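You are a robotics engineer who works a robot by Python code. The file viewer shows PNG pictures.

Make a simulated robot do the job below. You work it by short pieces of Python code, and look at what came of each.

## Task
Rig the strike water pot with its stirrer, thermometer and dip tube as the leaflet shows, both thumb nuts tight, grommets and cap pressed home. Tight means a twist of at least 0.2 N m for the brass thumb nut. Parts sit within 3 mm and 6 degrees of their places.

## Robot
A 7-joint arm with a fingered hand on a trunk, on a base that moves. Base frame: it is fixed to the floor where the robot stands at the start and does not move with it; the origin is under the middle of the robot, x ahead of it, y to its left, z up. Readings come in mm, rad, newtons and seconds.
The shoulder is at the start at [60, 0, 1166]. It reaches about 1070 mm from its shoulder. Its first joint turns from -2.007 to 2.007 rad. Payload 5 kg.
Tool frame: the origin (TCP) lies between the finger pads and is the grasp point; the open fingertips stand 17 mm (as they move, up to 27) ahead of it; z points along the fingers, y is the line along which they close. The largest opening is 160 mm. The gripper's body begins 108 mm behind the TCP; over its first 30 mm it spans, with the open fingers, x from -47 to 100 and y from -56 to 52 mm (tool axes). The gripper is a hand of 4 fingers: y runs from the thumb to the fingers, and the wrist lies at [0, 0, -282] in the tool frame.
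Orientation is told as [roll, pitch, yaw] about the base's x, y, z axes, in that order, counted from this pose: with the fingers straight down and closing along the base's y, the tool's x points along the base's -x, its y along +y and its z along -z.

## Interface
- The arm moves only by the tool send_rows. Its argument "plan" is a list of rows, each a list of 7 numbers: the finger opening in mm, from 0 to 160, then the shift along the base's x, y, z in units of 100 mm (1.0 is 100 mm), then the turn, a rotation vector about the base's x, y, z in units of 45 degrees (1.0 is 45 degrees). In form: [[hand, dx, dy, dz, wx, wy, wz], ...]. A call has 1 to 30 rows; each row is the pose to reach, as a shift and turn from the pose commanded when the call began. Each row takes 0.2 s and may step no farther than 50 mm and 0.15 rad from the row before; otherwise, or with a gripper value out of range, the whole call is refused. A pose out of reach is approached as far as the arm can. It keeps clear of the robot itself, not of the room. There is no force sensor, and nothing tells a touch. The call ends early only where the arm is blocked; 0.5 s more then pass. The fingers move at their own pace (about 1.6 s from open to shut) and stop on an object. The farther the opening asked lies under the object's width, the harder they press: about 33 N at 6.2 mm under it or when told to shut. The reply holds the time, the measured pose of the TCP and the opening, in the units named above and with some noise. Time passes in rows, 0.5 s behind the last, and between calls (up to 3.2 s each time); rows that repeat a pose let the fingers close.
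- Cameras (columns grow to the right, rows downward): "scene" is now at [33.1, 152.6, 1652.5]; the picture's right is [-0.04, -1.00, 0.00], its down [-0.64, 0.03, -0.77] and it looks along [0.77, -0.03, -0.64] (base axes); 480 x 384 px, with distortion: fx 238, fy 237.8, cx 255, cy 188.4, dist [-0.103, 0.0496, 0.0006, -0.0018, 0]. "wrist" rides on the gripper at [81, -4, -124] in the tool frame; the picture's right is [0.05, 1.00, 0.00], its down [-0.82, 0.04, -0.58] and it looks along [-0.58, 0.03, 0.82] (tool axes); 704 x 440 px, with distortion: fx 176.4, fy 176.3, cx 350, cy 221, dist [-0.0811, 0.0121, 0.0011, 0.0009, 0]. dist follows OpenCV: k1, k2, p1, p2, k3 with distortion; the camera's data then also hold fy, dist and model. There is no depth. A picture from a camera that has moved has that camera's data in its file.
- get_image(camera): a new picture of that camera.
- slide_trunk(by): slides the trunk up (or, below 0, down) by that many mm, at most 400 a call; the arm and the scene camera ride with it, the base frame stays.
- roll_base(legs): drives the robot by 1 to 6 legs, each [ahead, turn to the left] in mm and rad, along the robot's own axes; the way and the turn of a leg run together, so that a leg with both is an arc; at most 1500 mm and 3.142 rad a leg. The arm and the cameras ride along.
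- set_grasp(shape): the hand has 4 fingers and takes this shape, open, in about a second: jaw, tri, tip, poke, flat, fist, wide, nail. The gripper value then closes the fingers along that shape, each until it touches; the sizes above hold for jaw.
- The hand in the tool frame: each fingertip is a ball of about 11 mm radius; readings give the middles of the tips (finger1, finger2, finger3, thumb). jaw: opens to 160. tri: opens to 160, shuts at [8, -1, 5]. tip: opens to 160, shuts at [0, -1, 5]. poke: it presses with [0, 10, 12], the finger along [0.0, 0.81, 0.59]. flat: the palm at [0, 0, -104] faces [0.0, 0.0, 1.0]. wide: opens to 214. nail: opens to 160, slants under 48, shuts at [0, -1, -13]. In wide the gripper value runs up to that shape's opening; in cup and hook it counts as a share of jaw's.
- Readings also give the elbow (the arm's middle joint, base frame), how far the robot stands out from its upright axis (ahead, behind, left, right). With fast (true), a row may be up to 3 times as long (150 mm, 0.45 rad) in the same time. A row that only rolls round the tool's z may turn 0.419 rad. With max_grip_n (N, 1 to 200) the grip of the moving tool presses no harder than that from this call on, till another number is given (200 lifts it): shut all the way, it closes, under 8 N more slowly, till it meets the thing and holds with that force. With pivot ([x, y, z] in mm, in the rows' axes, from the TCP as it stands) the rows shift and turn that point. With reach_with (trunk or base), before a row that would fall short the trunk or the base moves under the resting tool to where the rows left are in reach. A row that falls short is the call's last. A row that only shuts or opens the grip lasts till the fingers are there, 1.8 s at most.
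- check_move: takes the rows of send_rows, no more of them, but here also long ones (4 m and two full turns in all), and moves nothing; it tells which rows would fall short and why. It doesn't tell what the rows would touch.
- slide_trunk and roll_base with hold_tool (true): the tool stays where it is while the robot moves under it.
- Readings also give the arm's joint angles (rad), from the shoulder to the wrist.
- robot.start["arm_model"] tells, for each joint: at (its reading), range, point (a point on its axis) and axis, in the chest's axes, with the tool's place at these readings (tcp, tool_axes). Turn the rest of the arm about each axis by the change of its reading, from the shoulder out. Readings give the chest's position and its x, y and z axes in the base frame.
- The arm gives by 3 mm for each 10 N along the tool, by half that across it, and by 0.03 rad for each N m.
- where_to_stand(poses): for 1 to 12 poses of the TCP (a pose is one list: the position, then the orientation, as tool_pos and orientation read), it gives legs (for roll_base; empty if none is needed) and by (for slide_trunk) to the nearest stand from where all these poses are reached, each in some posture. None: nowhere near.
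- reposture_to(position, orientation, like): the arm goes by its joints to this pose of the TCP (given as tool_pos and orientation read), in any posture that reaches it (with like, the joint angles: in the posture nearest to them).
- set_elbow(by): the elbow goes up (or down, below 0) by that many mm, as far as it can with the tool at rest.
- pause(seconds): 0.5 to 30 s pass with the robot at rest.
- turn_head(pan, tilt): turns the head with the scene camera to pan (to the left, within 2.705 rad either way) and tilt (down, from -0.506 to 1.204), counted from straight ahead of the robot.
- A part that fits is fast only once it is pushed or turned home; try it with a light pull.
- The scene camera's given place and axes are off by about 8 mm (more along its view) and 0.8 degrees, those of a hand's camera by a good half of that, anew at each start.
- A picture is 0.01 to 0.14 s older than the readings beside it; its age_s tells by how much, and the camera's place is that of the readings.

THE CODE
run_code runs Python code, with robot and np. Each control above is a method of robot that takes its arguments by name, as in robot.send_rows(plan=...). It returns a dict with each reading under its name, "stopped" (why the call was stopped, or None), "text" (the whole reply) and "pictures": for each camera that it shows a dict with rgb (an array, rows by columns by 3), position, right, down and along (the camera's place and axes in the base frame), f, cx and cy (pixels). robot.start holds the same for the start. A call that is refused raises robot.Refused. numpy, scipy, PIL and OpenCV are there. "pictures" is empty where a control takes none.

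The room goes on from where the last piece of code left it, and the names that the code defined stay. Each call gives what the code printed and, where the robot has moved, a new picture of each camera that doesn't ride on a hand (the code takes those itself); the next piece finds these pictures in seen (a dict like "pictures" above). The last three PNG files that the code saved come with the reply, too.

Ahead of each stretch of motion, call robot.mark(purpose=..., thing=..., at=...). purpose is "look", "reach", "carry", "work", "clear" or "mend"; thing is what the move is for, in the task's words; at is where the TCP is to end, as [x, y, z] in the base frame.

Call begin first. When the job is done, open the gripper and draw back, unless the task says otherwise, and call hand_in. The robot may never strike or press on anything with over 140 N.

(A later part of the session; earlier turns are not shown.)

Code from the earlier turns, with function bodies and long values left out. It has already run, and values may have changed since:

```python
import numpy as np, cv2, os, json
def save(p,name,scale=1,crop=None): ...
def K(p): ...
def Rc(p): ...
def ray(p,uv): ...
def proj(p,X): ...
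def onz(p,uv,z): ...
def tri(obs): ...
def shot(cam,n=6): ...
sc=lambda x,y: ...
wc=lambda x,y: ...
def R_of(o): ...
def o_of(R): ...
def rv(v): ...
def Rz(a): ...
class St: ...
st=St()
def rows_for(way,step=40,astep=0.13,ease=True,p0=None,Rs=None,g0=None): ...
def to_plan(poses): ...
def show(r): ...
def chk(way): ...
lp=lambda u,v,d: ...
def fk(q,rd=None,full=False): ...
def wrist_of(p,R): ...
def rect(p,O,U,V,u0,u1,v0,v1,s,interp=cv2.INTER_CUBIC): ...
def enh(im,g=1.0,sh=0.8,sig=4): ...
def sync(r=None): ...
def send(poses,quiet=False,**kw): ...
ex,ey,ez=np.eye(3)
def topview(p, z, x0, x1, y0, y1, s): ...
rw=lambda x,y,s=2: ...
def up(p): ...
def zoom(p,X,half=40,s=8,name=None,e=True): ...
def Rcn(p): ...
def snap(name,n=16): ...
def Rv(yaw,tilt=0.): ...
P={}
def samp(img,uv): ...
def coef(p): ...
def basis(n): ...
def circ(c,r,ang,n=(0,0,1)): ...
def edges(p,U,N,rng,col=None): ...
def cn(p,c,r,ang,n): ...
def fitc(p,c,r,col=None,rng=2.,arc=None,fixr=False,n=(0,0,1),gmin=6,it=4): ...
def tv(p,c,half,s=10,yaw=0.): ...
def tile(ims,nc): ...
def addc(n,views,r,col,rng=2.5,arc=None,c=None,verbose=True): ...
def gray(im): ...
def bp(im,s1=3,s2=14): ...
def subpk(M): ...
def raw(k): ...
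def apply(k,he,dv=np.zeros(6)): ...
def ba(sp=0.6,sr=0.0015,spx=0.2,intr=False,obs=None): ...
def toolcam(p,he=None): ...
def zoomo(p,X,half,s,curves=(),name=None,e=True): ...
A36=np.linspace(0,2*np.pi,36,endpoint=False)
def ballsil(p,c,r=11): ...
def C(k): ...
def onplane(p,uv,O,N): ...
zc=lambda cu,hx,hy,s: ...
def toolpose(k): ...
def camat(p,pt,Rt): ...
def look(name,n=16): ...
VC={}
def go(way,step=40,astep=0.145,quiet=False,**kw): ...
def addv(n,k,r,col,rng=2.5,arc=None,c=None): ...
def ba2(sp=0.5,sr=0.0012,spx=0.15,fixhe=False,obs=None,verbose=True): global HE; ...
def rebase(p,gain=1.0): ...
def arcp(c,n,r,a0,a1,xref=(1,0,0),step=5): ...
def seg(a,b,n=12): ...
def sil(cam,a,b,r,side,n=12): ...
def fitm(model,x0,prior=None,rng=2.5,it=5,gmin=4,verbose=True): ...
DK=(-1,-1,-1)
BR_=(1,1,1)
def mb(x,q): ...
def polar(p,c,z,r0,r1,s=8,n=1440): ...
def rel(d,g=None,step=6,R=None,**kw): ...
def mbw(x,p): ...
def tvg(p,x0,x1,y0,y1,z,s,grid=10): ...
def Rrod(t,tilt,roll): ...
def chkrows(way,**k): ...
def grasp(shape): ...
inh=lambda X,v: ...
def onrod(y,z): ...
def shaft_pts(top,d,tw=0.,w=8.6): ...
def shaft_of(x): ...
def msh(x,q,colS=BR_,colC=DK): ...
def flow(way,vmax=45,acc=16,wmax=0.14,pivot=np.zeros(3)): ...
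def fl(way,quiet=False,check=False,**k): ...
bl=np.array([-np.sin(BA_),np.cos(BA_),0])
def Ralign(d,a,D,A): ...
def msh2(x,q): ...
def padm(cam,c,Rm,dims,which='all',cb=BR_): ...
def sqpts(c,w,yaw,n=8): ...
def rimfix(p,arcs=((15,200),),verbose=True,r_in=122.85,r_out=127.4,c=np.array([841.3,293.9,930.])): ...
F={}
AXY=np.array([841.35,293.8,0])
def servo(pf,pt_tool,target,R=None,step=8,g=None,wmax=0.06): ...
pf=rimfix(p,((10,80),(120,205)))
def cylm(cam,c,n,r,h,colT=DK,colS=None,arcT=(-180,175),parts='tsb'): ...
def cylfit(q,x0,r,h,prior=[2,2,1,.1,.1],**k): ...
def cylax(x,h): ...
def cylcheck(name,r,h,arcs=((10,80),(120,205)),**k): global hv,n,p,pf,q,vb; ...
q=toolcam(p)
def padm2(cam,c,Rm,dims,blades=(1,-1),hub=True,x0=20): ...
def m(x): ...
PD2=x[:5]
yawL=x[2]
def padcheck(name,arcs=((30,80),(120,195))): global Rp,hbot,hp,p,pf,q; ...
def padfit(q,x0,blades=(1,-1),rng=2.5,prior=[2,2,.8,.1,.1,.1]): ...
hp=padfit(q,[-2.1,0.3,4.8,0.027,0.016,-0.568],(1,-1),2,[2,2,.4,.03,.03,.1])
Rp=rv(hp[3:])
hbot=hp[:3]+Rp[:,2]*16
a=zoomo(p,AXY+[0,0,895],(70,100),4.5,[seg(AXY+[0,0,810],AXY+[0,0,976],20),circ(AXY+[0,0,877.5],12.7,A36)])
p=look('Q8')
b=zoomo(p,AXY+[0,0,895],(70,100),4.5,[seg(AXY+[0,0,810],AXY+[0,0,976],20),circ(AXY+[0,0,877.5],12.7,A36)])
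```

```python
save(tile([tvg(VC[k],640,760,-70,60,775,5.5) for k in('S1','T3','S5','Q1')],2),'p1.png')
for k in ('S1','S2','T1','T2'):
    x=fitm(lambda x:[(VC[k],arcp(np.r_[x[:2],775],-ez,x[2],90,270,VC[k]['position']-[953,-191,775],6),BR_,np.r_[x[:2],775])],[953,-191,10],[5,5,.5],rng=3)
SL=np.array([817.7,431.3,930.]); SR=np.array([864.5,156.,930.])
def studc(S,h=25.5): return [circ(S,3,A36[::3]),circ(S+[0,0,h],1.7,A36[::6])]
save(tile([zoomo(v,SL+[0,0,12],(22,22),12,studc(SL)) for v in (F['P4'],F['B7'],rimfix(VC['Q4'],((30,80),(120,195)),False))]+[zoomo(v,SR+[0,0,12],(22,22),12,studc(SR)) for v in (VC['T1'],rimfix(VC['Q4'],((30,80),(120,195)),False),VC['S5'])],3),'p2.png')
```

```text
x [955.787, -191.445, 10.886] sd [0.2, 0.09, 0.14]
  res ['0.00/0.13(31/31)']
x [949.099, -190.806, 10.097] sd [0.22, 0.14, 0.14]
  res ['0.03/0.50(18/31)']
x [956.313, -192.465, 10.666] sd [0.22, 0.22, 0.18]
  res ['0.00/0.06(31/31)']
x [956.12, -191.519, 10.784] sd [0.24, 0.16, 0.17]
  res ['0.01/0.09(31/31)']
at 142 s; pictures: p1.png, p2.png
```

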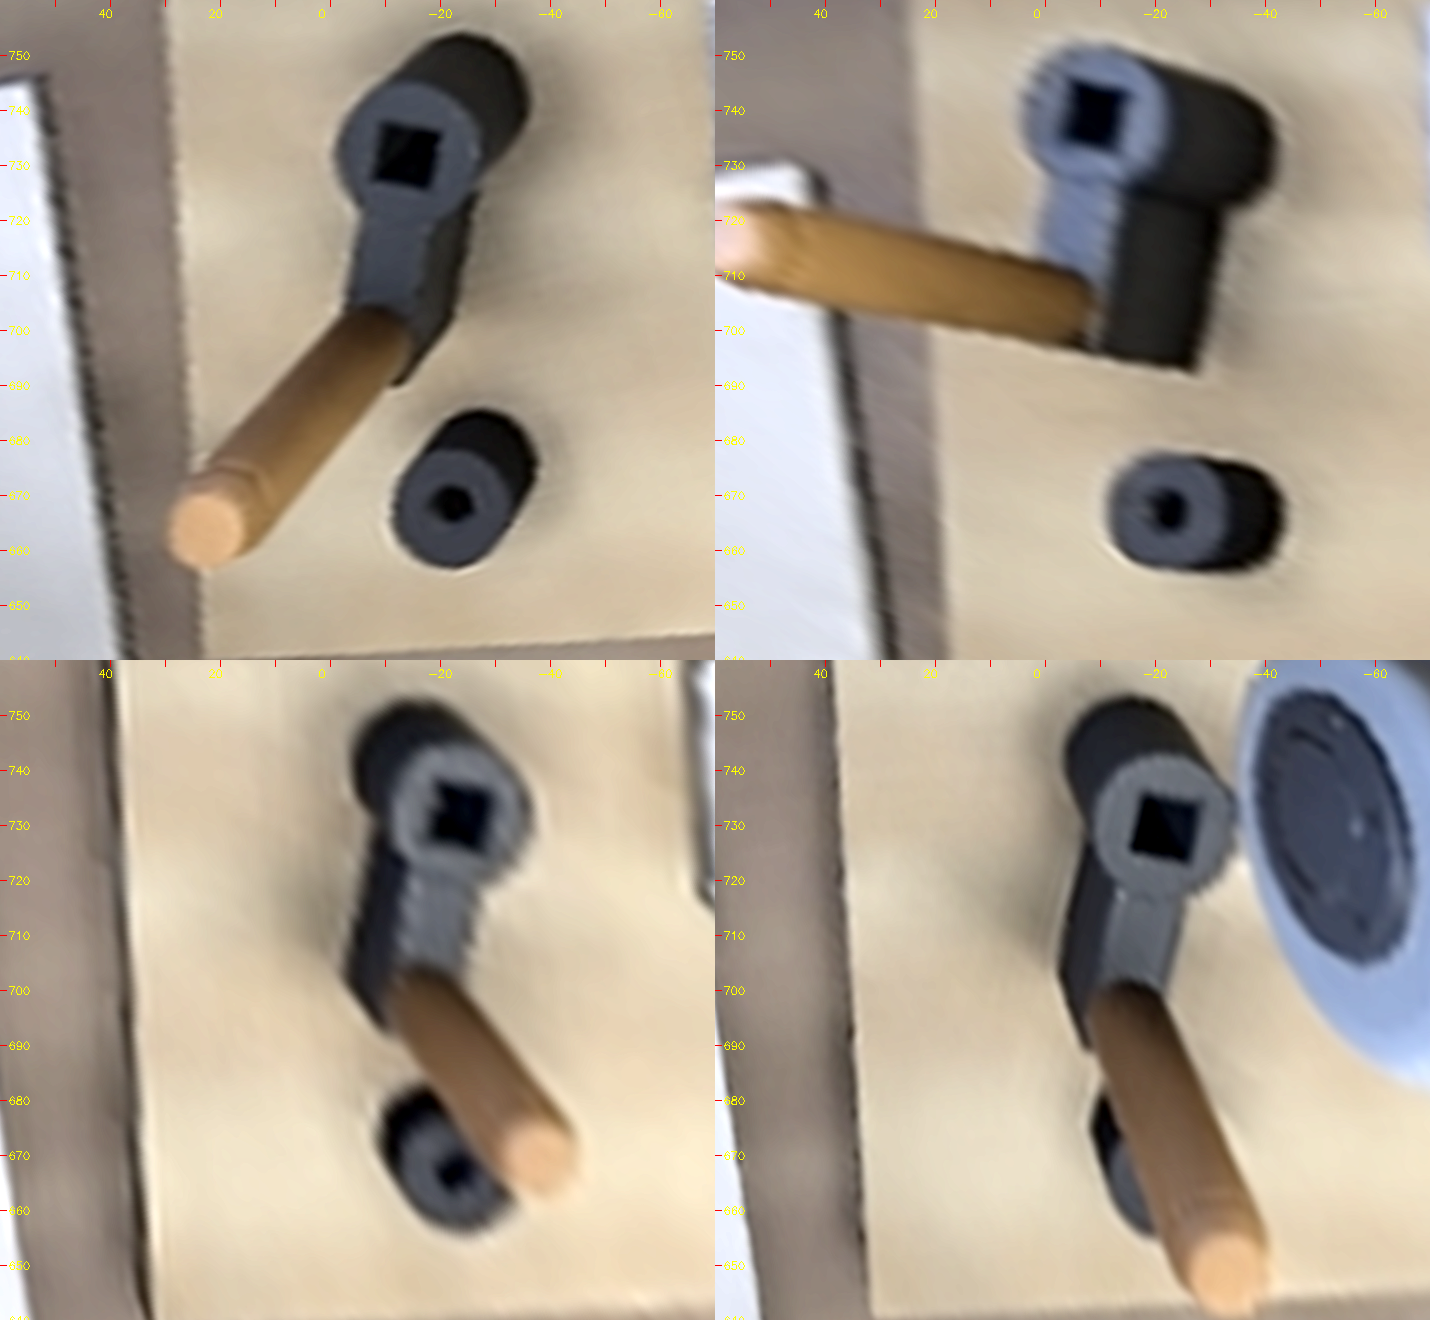

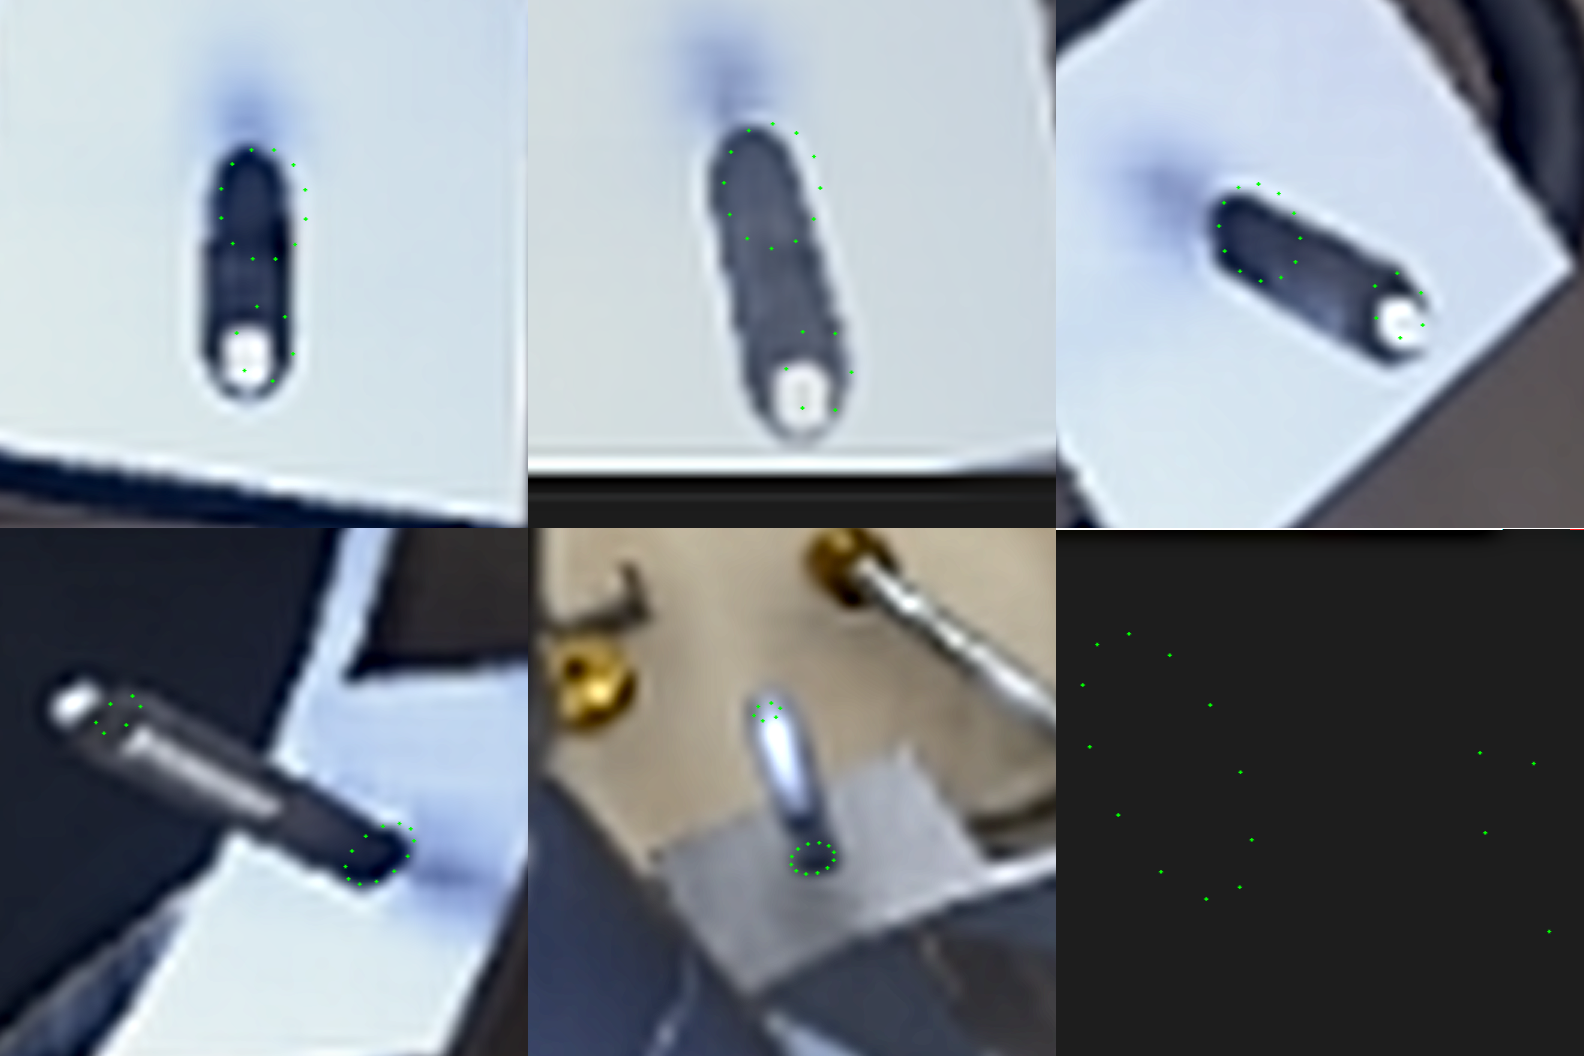

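```python
F['Q4']=rimfix(VC['Q4'],((30,80),(120,195)),False)
def studm(cam,S,top=True,colS=BR_):
    o=[(cam,sil(cam,S+[0,0,3],S+[0,0,22],3,s_,8),colS,S+[0,0,12]) for s_ in(1,-1)]
    o+=[(cam,arcp(S,ez,3,-60,60,cam['position']-S,20),colS,S+[0,0,6])]
    return o
def m(x):
    S=np.r_[x[:2],930.]; o=[]
    for k in('P4','B7','B3','Q4'): o+=studm(F[k],S)+[(F[k],arcp(S+[0,0,x[2]],ez,x[3],0,340,ex,30),DK,S+[0,0,x[2]])]
    return o
x=fitm(m,[818.7,431.3,29.5,1.7],[2,2,3,.5],rng=1.5); SL=np.r_[x[:2],930.]; SH=x[2]; SR=np.r_[2*AXY[:2]-SL[:2],930.]; print(SL,SR,np.linalg.norm(SL-SR),np.degrees(np.arctan2(SR[0]-SL[0],SL[1]-SR[1])))
print('stud R tip',tri([(VC['T1'],proj(VC['T1'],[864.5,156,942])+np.array([264-74,792-704])/12),(F['Q4'],proj(F['Q4'],[864.5,156,942])+np.array([792-769,792-700])/12)]))
Lp=np.array([P[n] for n in P if n[0]=='L']); LO=Lp.mean(0); LN=np.linalg.svd(Lp-LO)[2][2]; LN*=np.sign(LN[2]); print(LO,LN)
LTR=onplane(VC['W5'],rw(1030,757),LO,LN); LTL=onplane(VC['W5'],rw(298,692),LO,LN); LBR=onplane(VC['W3'],rw(1075,770),LO,LN); LBL=onplane(VC['W3'],rw(253,710),LO,LN)
print(LTR,onplane(VC['W1'],rw(1003,442),LO,LN),LTL,LBR,LBL)
```

```text
x [818.697, 431.515, 27.637, 1.303] sd [0.03, 0.04, 0.15, 0.03]
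  res ['0.33/0.11(8/8)', '0.23/0.12(8/8)', '0.17/0.15(7/7)', '-0.06/0.09(12/12)', '0.21/0.12(8/8)', '0.38/0.09(8/8)', '-0.06/0.13(7/7)', '0.10/0.25(12/12)', '0.39/0.12(8/8)', '0.21/0.10(8/8)', '-0.04/0.27(7/7)', '0.04/0.19(5/12)', '0.32/0.11(8/8)', '0.18/0.09(8/8)', '-0.02/0.14(7/7)', '-0.04/0.13(12/12)']
[818.7  431.51 930.  ] [864.   156.09 930.  ] 279.131361816021 9.34119788706267
stud R tip (array([863.91, 157.02, 958.  ]), [array([ 0. , -0.1]), array([ 0., -0.])])
[588.58 261.5  896.82] [-0.86 -0.13  0.5 ]
[ 693.53   68.44 1027.67] [ 692.66   62.95 1024.76] [ 631.35  474.83 1025.04] [545.34  40.78 765.91] [483.18 453.99 765.06]
at 142 s; pictures: none, as the robot has not moved
```

```python
K1=np.array([667.6,-22.3,775.]); K2=np.array([956.,-191.8,775.]); RK=Rv(np.radians(-185))
fl([(st.p+[0,0,120],None,160)],quiet=True)
robot.mark(purpose='reach',thing='rubber washer',at=[668.,-22.,768.])
grasp('nail')
fl([((850,150,1015),Rv(-2.3),32),((800,-50,960),Rv(-2.9),32),((700,-75,880),RK,32),((670,-45,835),RK,32),((668,-22,815),RK,32)],vmax=42,check=True)
p=look('K1'); print(st.last['fingertips']); save(up(p),'p2.png',2)
zoomo(p,K1,(70,60),8,[circ(K1,10.7,A36)],'p1.png');
```

```text
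144.0 nail 159.2 [[29.4, 123.2, -14.9], [0.3, 89.5, 5.4], [-30.4, 120.5, -12.8], [-0.5, -92.7, 3.6]]
t 147.7 pos [669.3, -18.8, 812.5] ori [0.0, -0.002, 3.058] w 32.2 err [ 1.3  3.2 -2.5] stopped None q [-0.314, 0.634, -0.248, 2.225, 0.365, 0.384, 1.134]
K1 tool [667.97 -19.76 812.08] -cmd [-0.03  2.24 -2.92] rot err [-0.  0.  0.] w 32.2
[[30.1, 124.3, -15.3], [0.2, 25.9, -12.2], [-30.6, 122.8, -14.2], [0.0, -29.4, -14.7]]
at 148 s; pictures: scene, p2.png, p1.png
```

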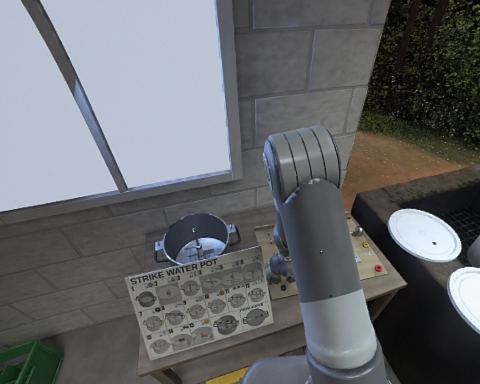

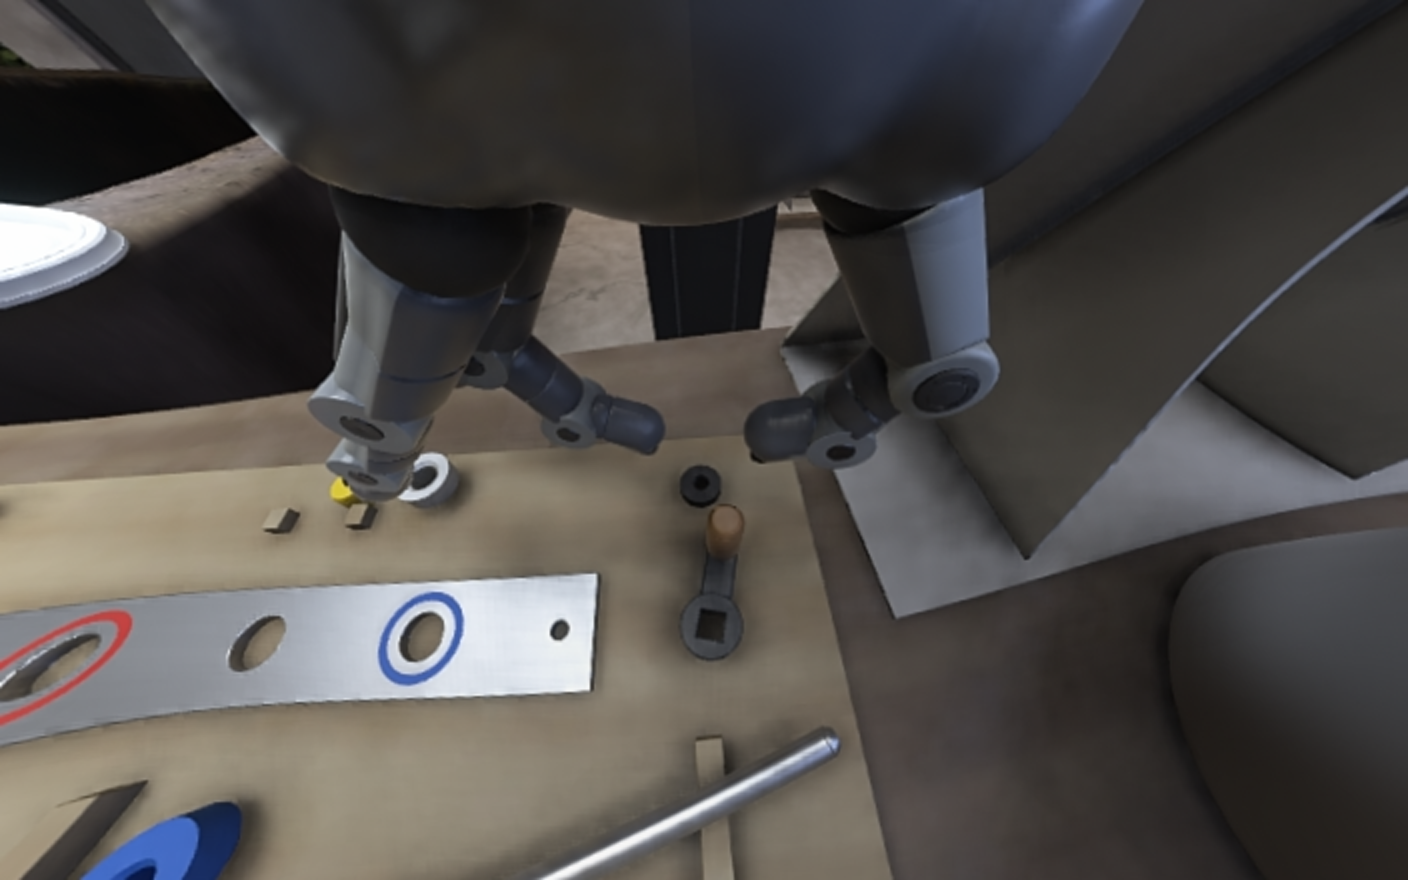

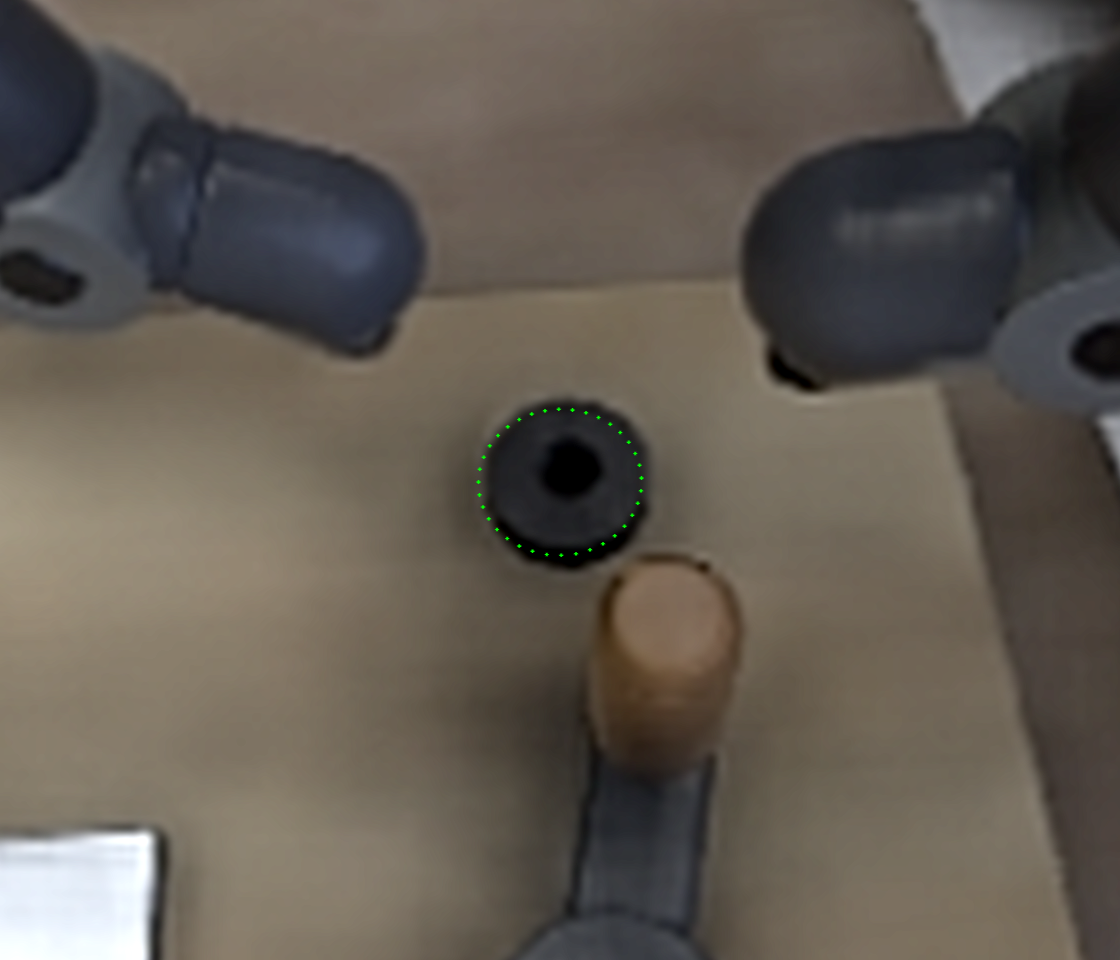

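```python
def Rroll(R,a): return R@rv([-a,0,0]) if (R@rv([-a,0,0]))[2,1]>R[2,1] else R@rv([a,0,0])
x=fitm(lambda x:[(p,arcp(np.r_[x[:2],775],-ez,x[2],80,280,p['position']-K1,6),BR_,np.r_[x[:2],775]),(p,arcp(np.r_[x[:2],775-x[3]],-ez,x[2],-70,10,p['position']-K1,6),BR_,np.r_[x[:2],771])],[*K1[:2],10.7,8],[5,5,.5,2],rng=3)
RK=Rroll(Rv(np.radians(-185)),0.025); PN=np.array([0,-1.7,-13.])
rebase(p,0.7)
gK=np.r_[x[:2]-(RK@PN)[:2],767.]; print(gK)
go([(gK+[0,0,10],RK,32,12),(gK,RK,32,3.4)]); print(st.last['fingertips'])
p=look('K2'); zoomo(p,K1,(60,40),10,[circ(np.r_[x[:2],775],10.7,A36)],'p1.png');
```

```text
x [666.186, -21.332, 10.89, 7.23] sd [0.13, 0.06, 0.08, 0.53]
  res ['-0.00/0.11(34/34)', '0.01/0.11(14/14)']
[666.01 -23.35 767.  ]
t 149.3 pos [666.7, -22.4, 768.8] ori [0.023, -0.001, 3.059] w 32.2 err [0.69 0.95 1.8 ] stopped None q [-0.279, 0.744, -0.197, 2.203, 0.426, 0.271, 1.14]
[[30.1, 124.3, -15.3], [0.2, 25.9, -12.2], [-30.2, 123.2, -12.9], [0.0, -29.4, -14.7]]
K2 tool [665.83 -23.34 768.65] -cmd [-0.18  0.01  1.65] rot err [ 0. -0.  0.] w 32.2
at 149 s; pictures: scene, p1.png
```

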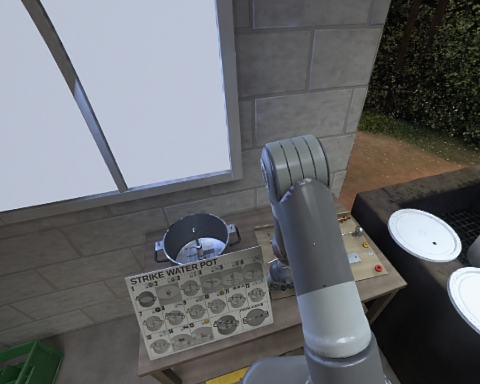

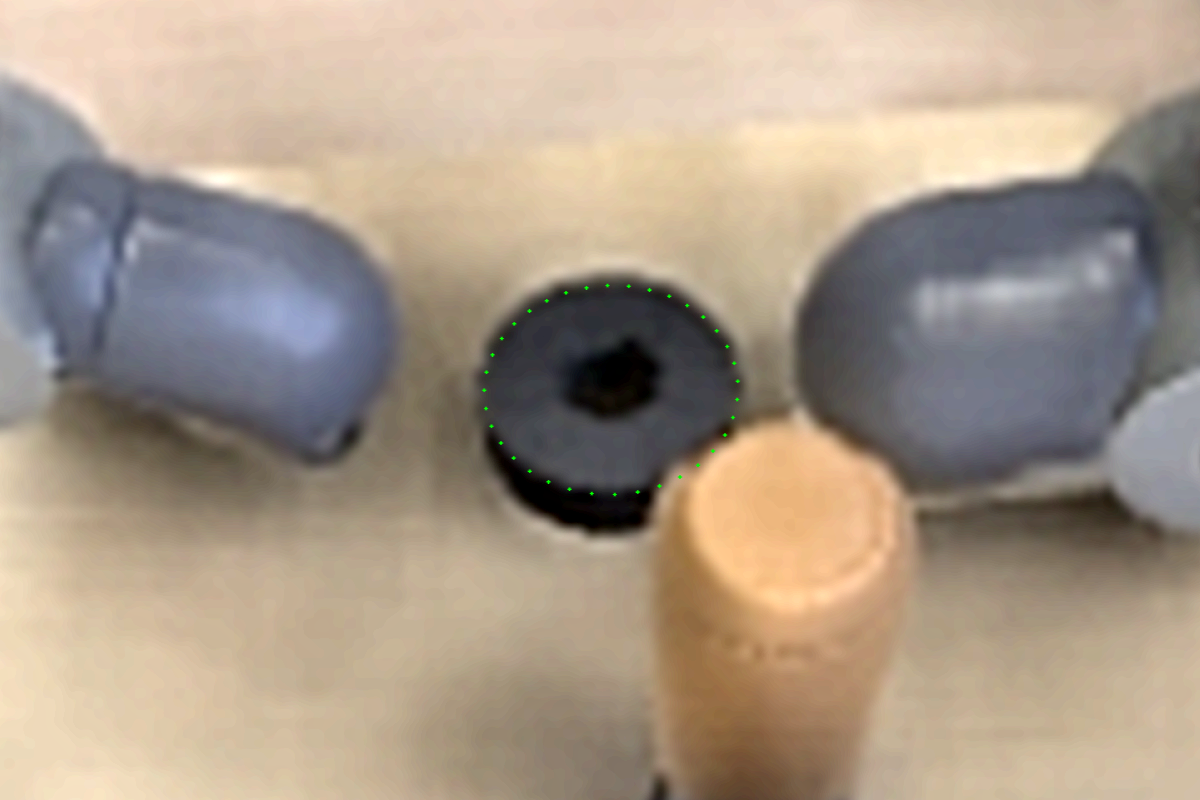

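```python
r=go([(gK+[0,0,-1.2],RK,32)])
r=go([(None,None,0)],max_grip_n=5); print(r['fingertips'])
r=send([(st.p,st.R,0)]*2); print(r['fingertips'])
a=zoomo(toolcam(look('K3')),[0,-2,-7],(50,40),8)
r=go([(gK+[-2,-1,24],RK,0,8)]); print(r['fingertips'])
p=look('K4'); q=toolcam(p); save(tile([a,zoomo(q,[0,-2,-7],(50,40),8)],2),'p1.png')
```

```text
t 149.7 pos [666.6, -23.9, 766.8] ori [0.023, -0.001, 3.059] w 32.2 err [ 0.59 -0.55  1.  ] stopped None q [-0.278, 0.745, -0.195, 2.201, 0.428, 0.269, 1.14]
t 151.0 pos [666.6, -24.0, 767.0] ori [0.023, -0.001, 3.059] w 15.8 err [ 0.59 -0.65  1.2 ] stopped None q [-0.278, 0.745, -0.195, 2.201, 0.428, 0.267, 1.14]
[[29.8, 121.2, -12.4], [0.2, 17.5, -12.9], [-29.7, 117.6, -8.2], [0.6, -21.5, -13.8]]
t 151.8 pos [666.4, -23.8, 768.1] ori [0.032, 0.006, 3.06] w 14.7 err [ 0.39 -0.45  2.3 ] stopped None q [-0.293, 0.744, -0.208, 2.203, 0.428, 0.265, 1.148]
[[31.0, 111.3, -3.5], [0.1, 16.2, -12.1], [-29.9, 109.4, -3.2], [-0.1, -20.8, -13.4]]
K3 tool [666.24 -24.02 768.45] -cmd [ 0.23 -0.67  2.65] rot err [-0.01 -0.    0.  ] w 14.7
t 153.1 pos [663.6, -24.0, 791.9] ori [0.022, 0.003, 3.058] w 14.3 err [-0.41  0.35  0.9 ] stopped None q [-0.314, 0.681, -0.239, 2.227, 0.398, 0.321, 1.14]
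[[29.9, 100.5, 1.7], [0.1, 16.2, -12.1], [-29.9, 111.1, -2.9], [-0.1, -20.8, -13.4]]
K4 tool [663.63 -24.67 792.03] -cmd [-0.38 -0.32  1.03] rot err [ 0. -0.  0.] w 14.3
at 153 s; pictures: scene, p1.png
```

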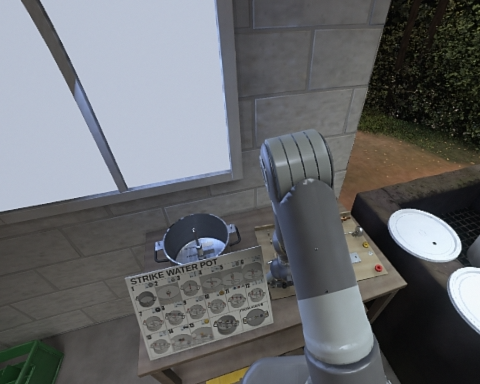

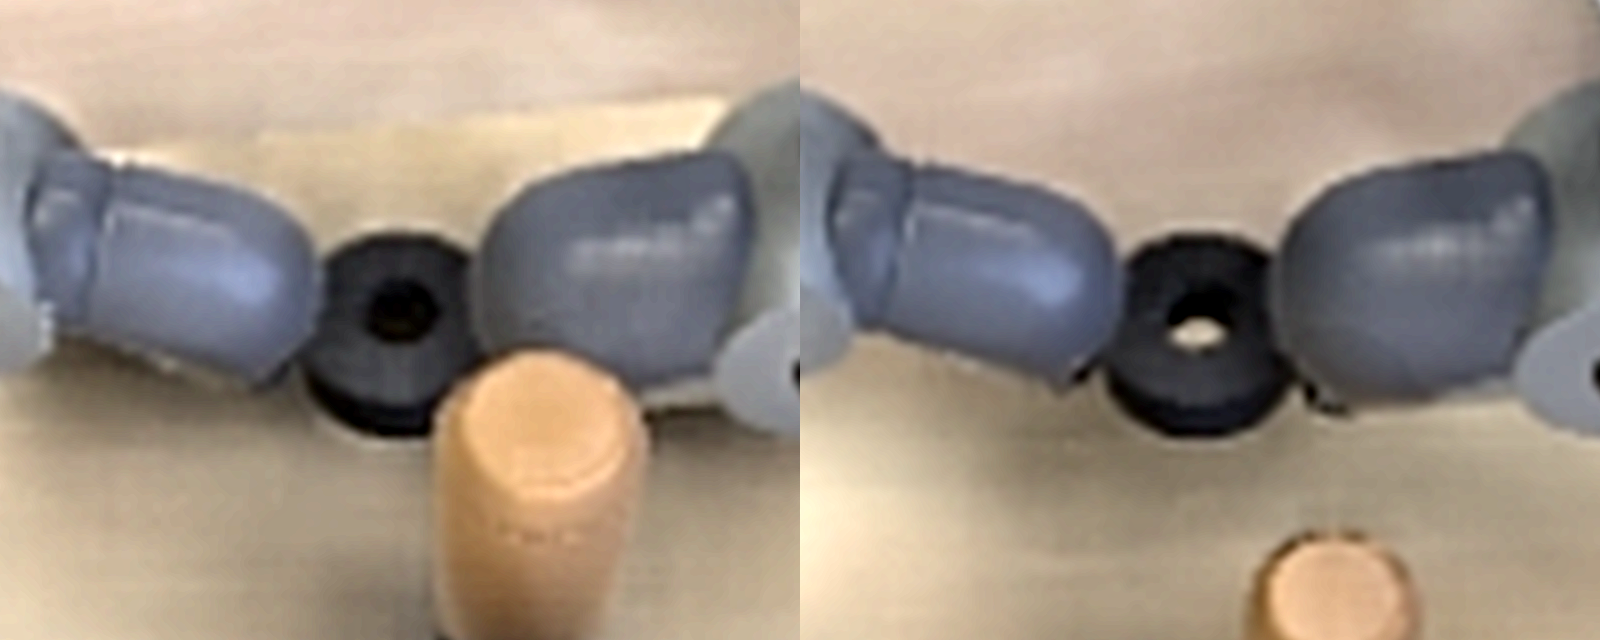

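```python
def washm(q,x,r,h,rh=3.6,col=BR_):
    c=x[:3]; n=np.array([x[3],x[4],1.]); n/=np.linalg.norm(n)
    return [(q,arcp(c,n,r,140,220,ex,6),col,c),(q,arcp(c+n*h,n,r,-50,50,ex,6),col,c),(q,arcp(c,n,rh,0,345,ex,15),BR_,c),(q,arcp(c,n,r,-45,45,ex,6),DK,c)]
hk=fitm(lambda x:washm(q,x,10.8,8)[:2]+washm(q,x,10.8,8)[3:],[0,-1.5,-7.5,0,0],[3,3,.7,.03,.03],rng=2.5)
save(zoomo(q,[0,-2,-7],(30,25),14,fitm.X+[washm(q,hk,10.8,8)[2][1]]),'p1.png')
robot.mark(purpose='carry',thing='rubber washer',at=[818.,432.,931.])
n,kb=cylax(hk,8); RI=Ralign(n,ex,-ez,bl); print(kb)
fl([((668,-45,830),None,None),((705,-80,880),None,None),((800,-30,970),Rv(-2.6),None),((880,170,1010),Rv(-1.8),None),((880,360,1005),RI,None),(SL+[4,-6,55],RI,None),(SL+[0,0,36],RI,None)],pivot=kb,vmax=42,acc=12,check=True)
p=look('K5'); q=toolcam(p); print(st.last['fingertips']); save(up(p),'p2.png',2)
save(zoomo(q,[0,-2,5],(35,35),12,[inh(np.vstack(studc(SL,28)),p)]+[(f[1],(255,0,0)) for f in washm(q,hk,10.8,8)]),'p3.png')
```

```text
x [-0.335, -1.88, -7.51, -0.041, -0.006] sd [0.26, 0.09, 0.41, 0.01, 0.01]
  res ['-0.03/0.09(14/14)', '0.01/0.11(17/17)', '-0.03/0.16(16/16)']
[-0.66 -1.93  0.48]
t 158.1 pos [819.7, 432.6, 969.7] ori [0.008, 0.04, -1.4] w 0.1 err [-0.79  0.13  3.18] stopped None q [-0.73, 0.927, 0.056, 1.038, -0.4, 1.36, 0.117]
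K5 tool [820.54 432.29 969.48] -cmd [ 0.05 -0.18  2.95] rot err [-0. -0.  0.] w 0.1
[[30.1, 99.0, 1.9], [-0.4, 7.1, -11.1], [-29.9, 99.9, 0.5], [0.6, -11.9, -13.3]]
at 158 s; pictures: scene, p1.png, p2.png, p3.png
```

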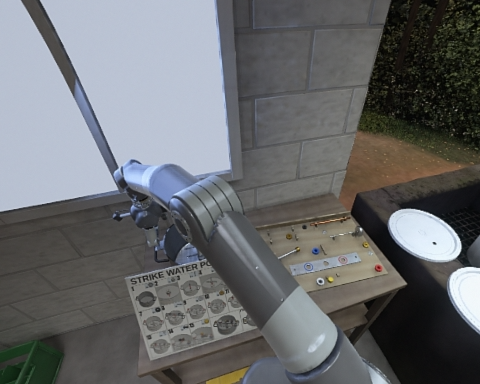

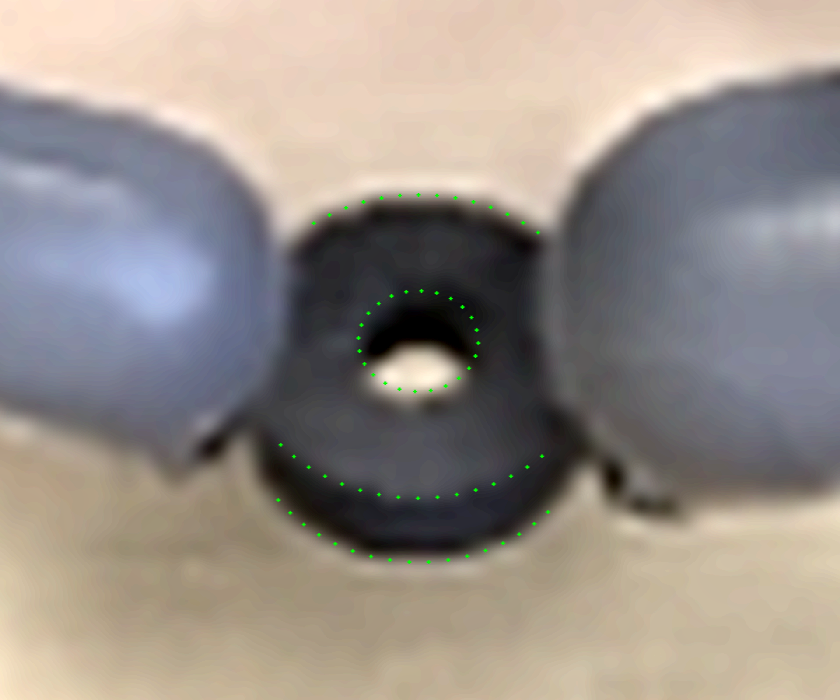

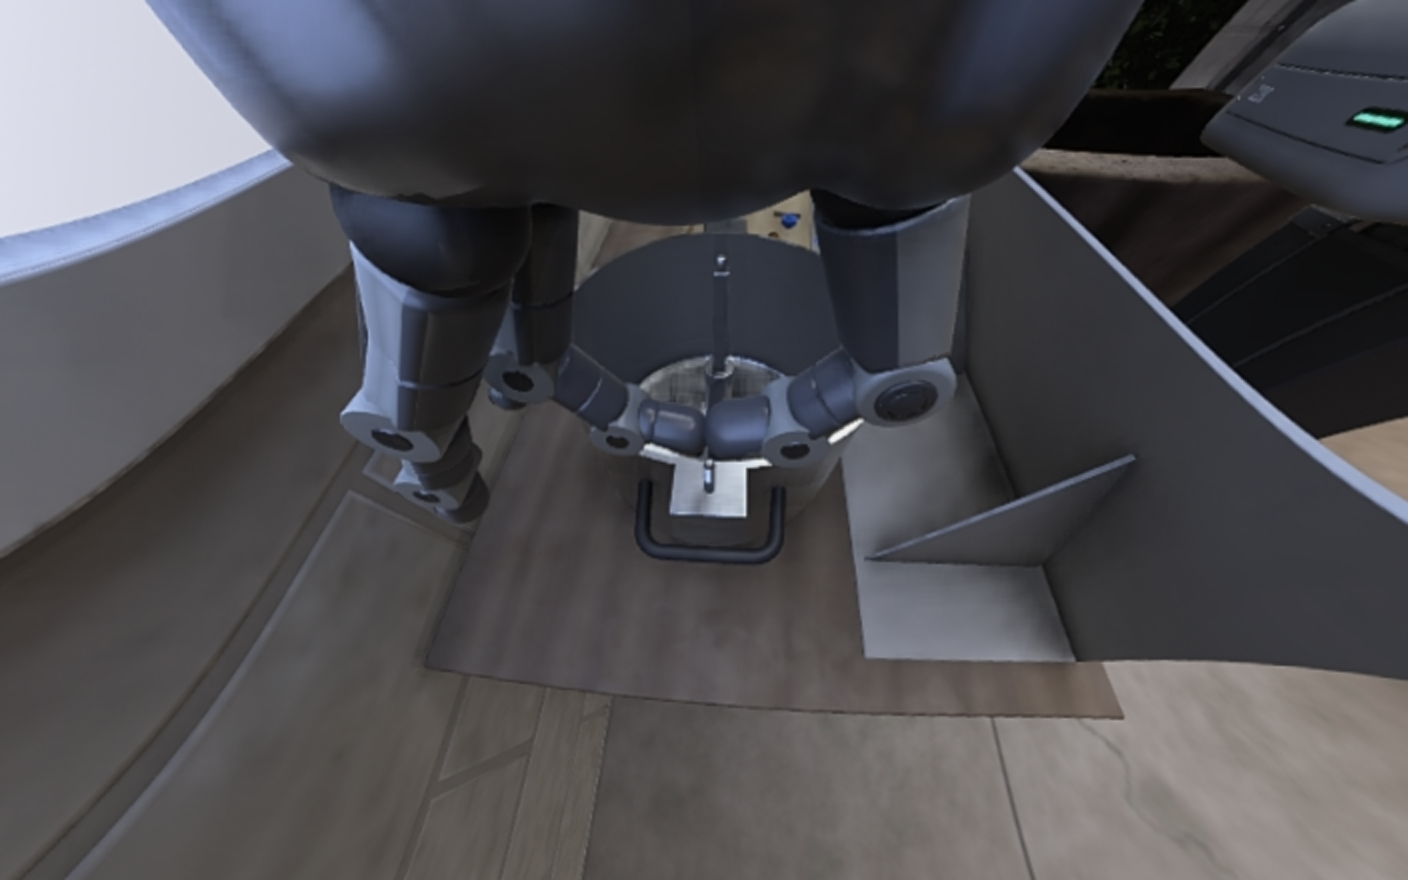

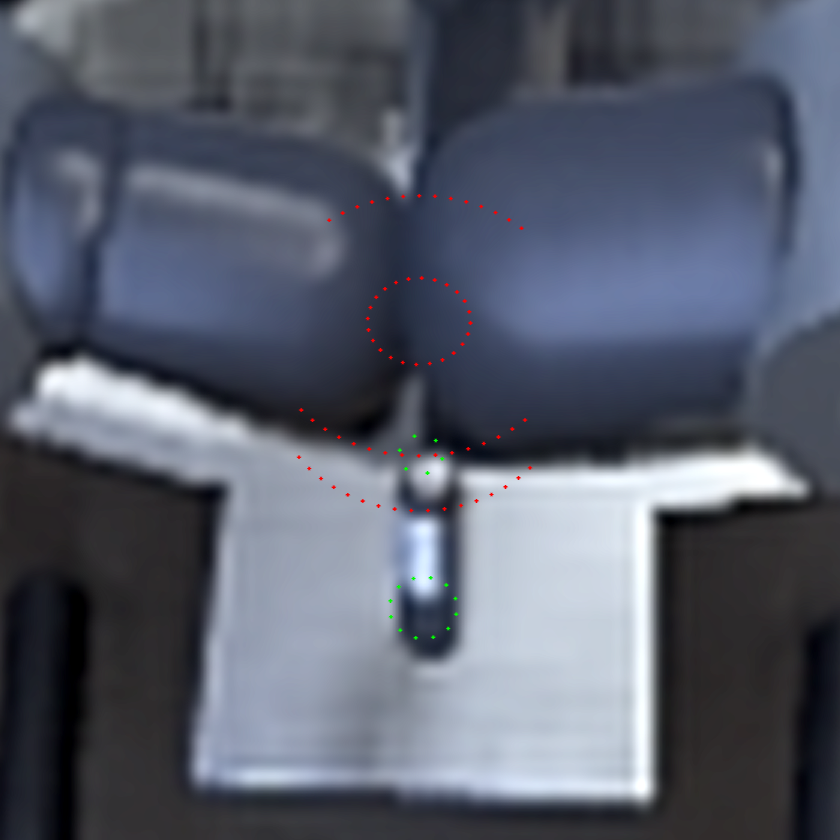

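```python
S7=shot('scene',24)
save(enh(cv2.resize(S7['rgb'][205:325,230:410],None,fx=8,fy=8,interpolation=cv2.INTER_LANCZOS4),.9,.5,6),'p1.png')
save(S7,'p2.png',3); print(proj(S7,K1))
```

```text
[281.33 289.79]
at 158 s; pictures: p1.png, p2.png
```

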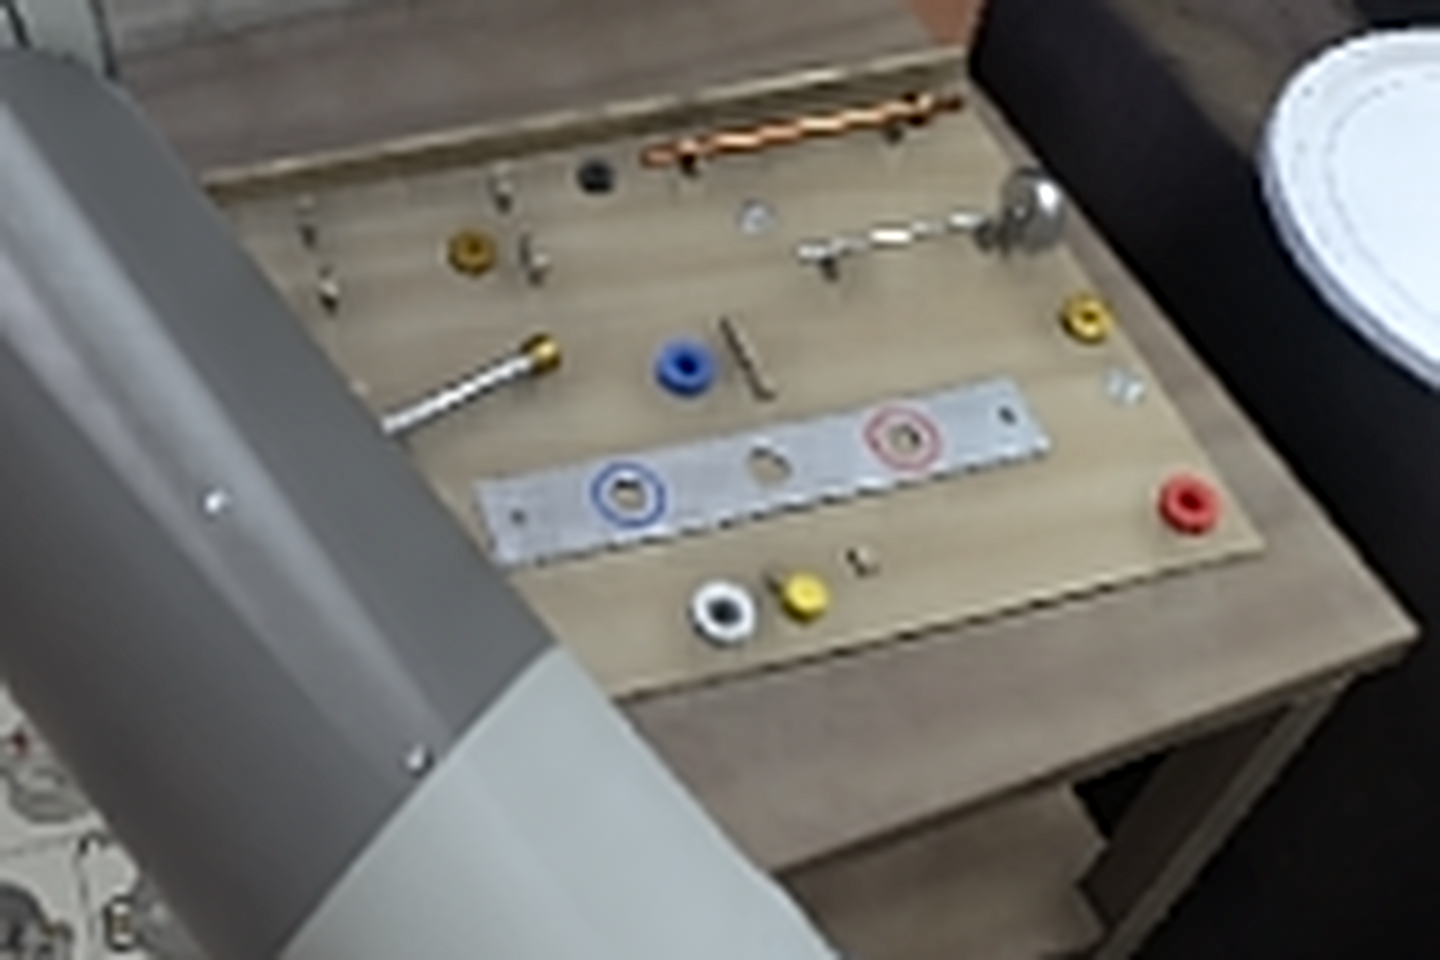

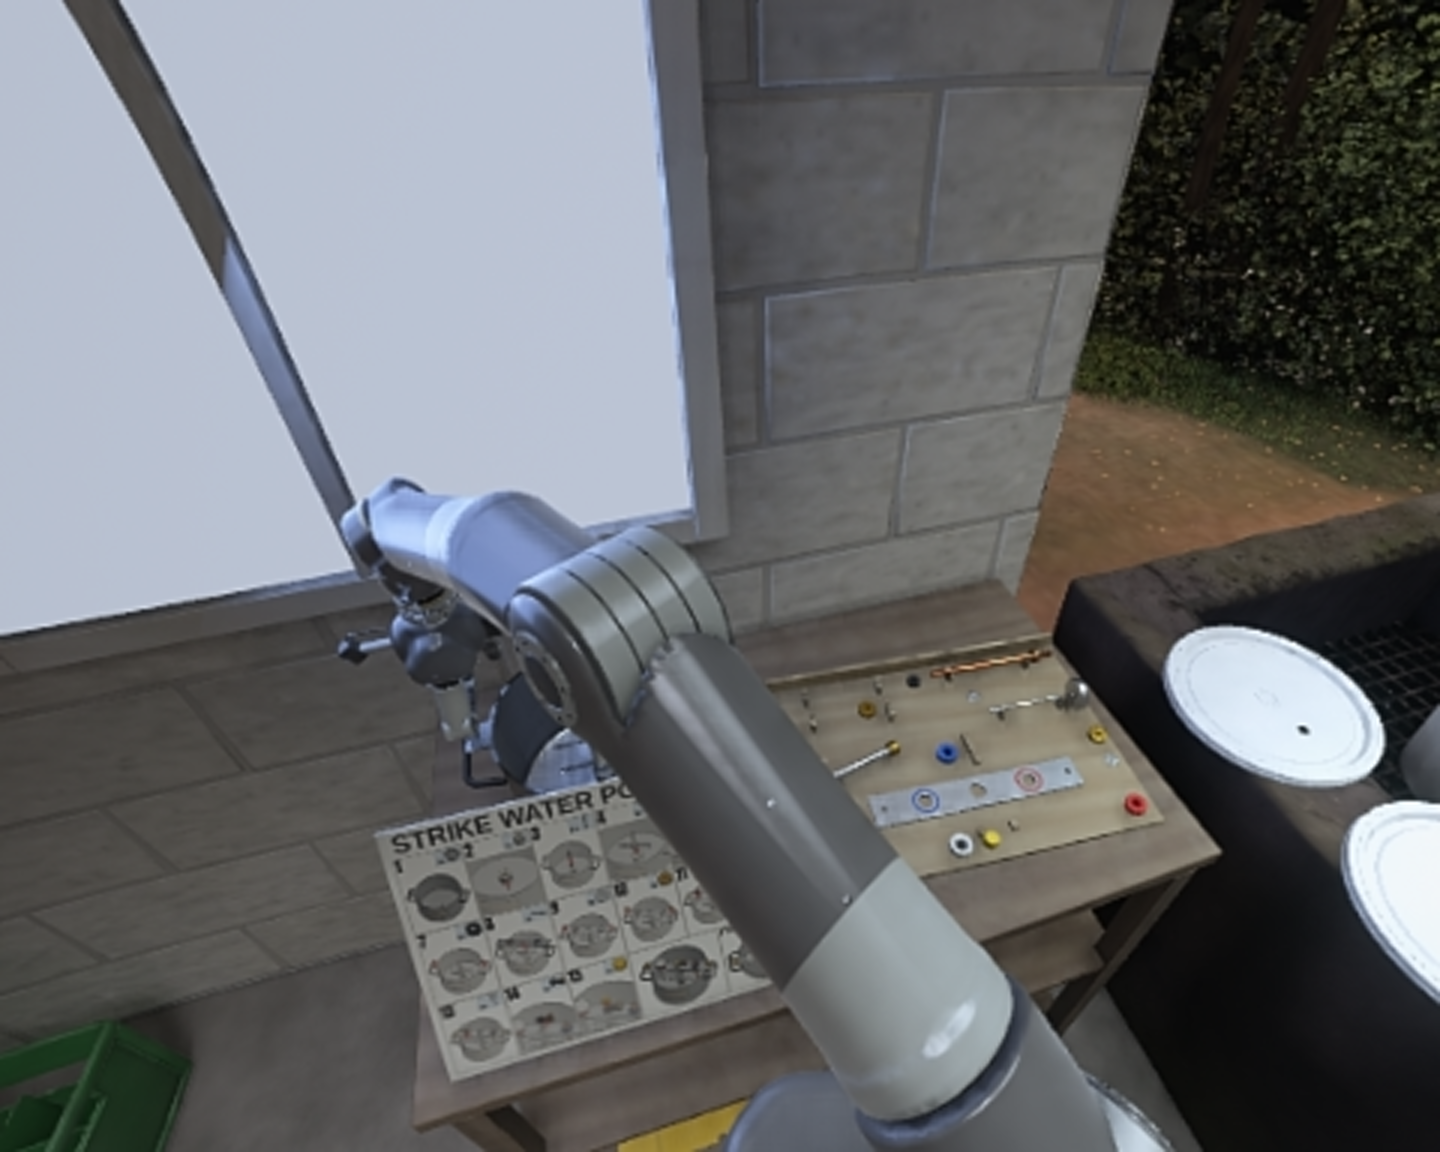

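```python
robot.mark(purpose='mend',thing='rubber washer',at=[870.,150.,1040.])
fl([((830,420,1010),None,100),((875,290,1035),Rv(-1.5),100),((880,150,1030),Rv(-1.6),100)],vmax=45)
p=look('K6'); save(up(p),'p1.png',2)
```

```text
t 160.4 pos [880.1, 149.7, 1031.8] ori [-0.001, -0.002, -1.598] w 99.6 err [ 0.1 -0.3  1.8] stopped None q [-0.374, 0.667, -0.026, 1.34, -0.36, 1.337, -0.099]
K6 tool [ 881.15  149.13 1031.64] -cmd [ 1.15 -0.87  1.64] rot err [-0.  0.  0.] w 99.6
at 160 s; pictures: scene, p1.png
```

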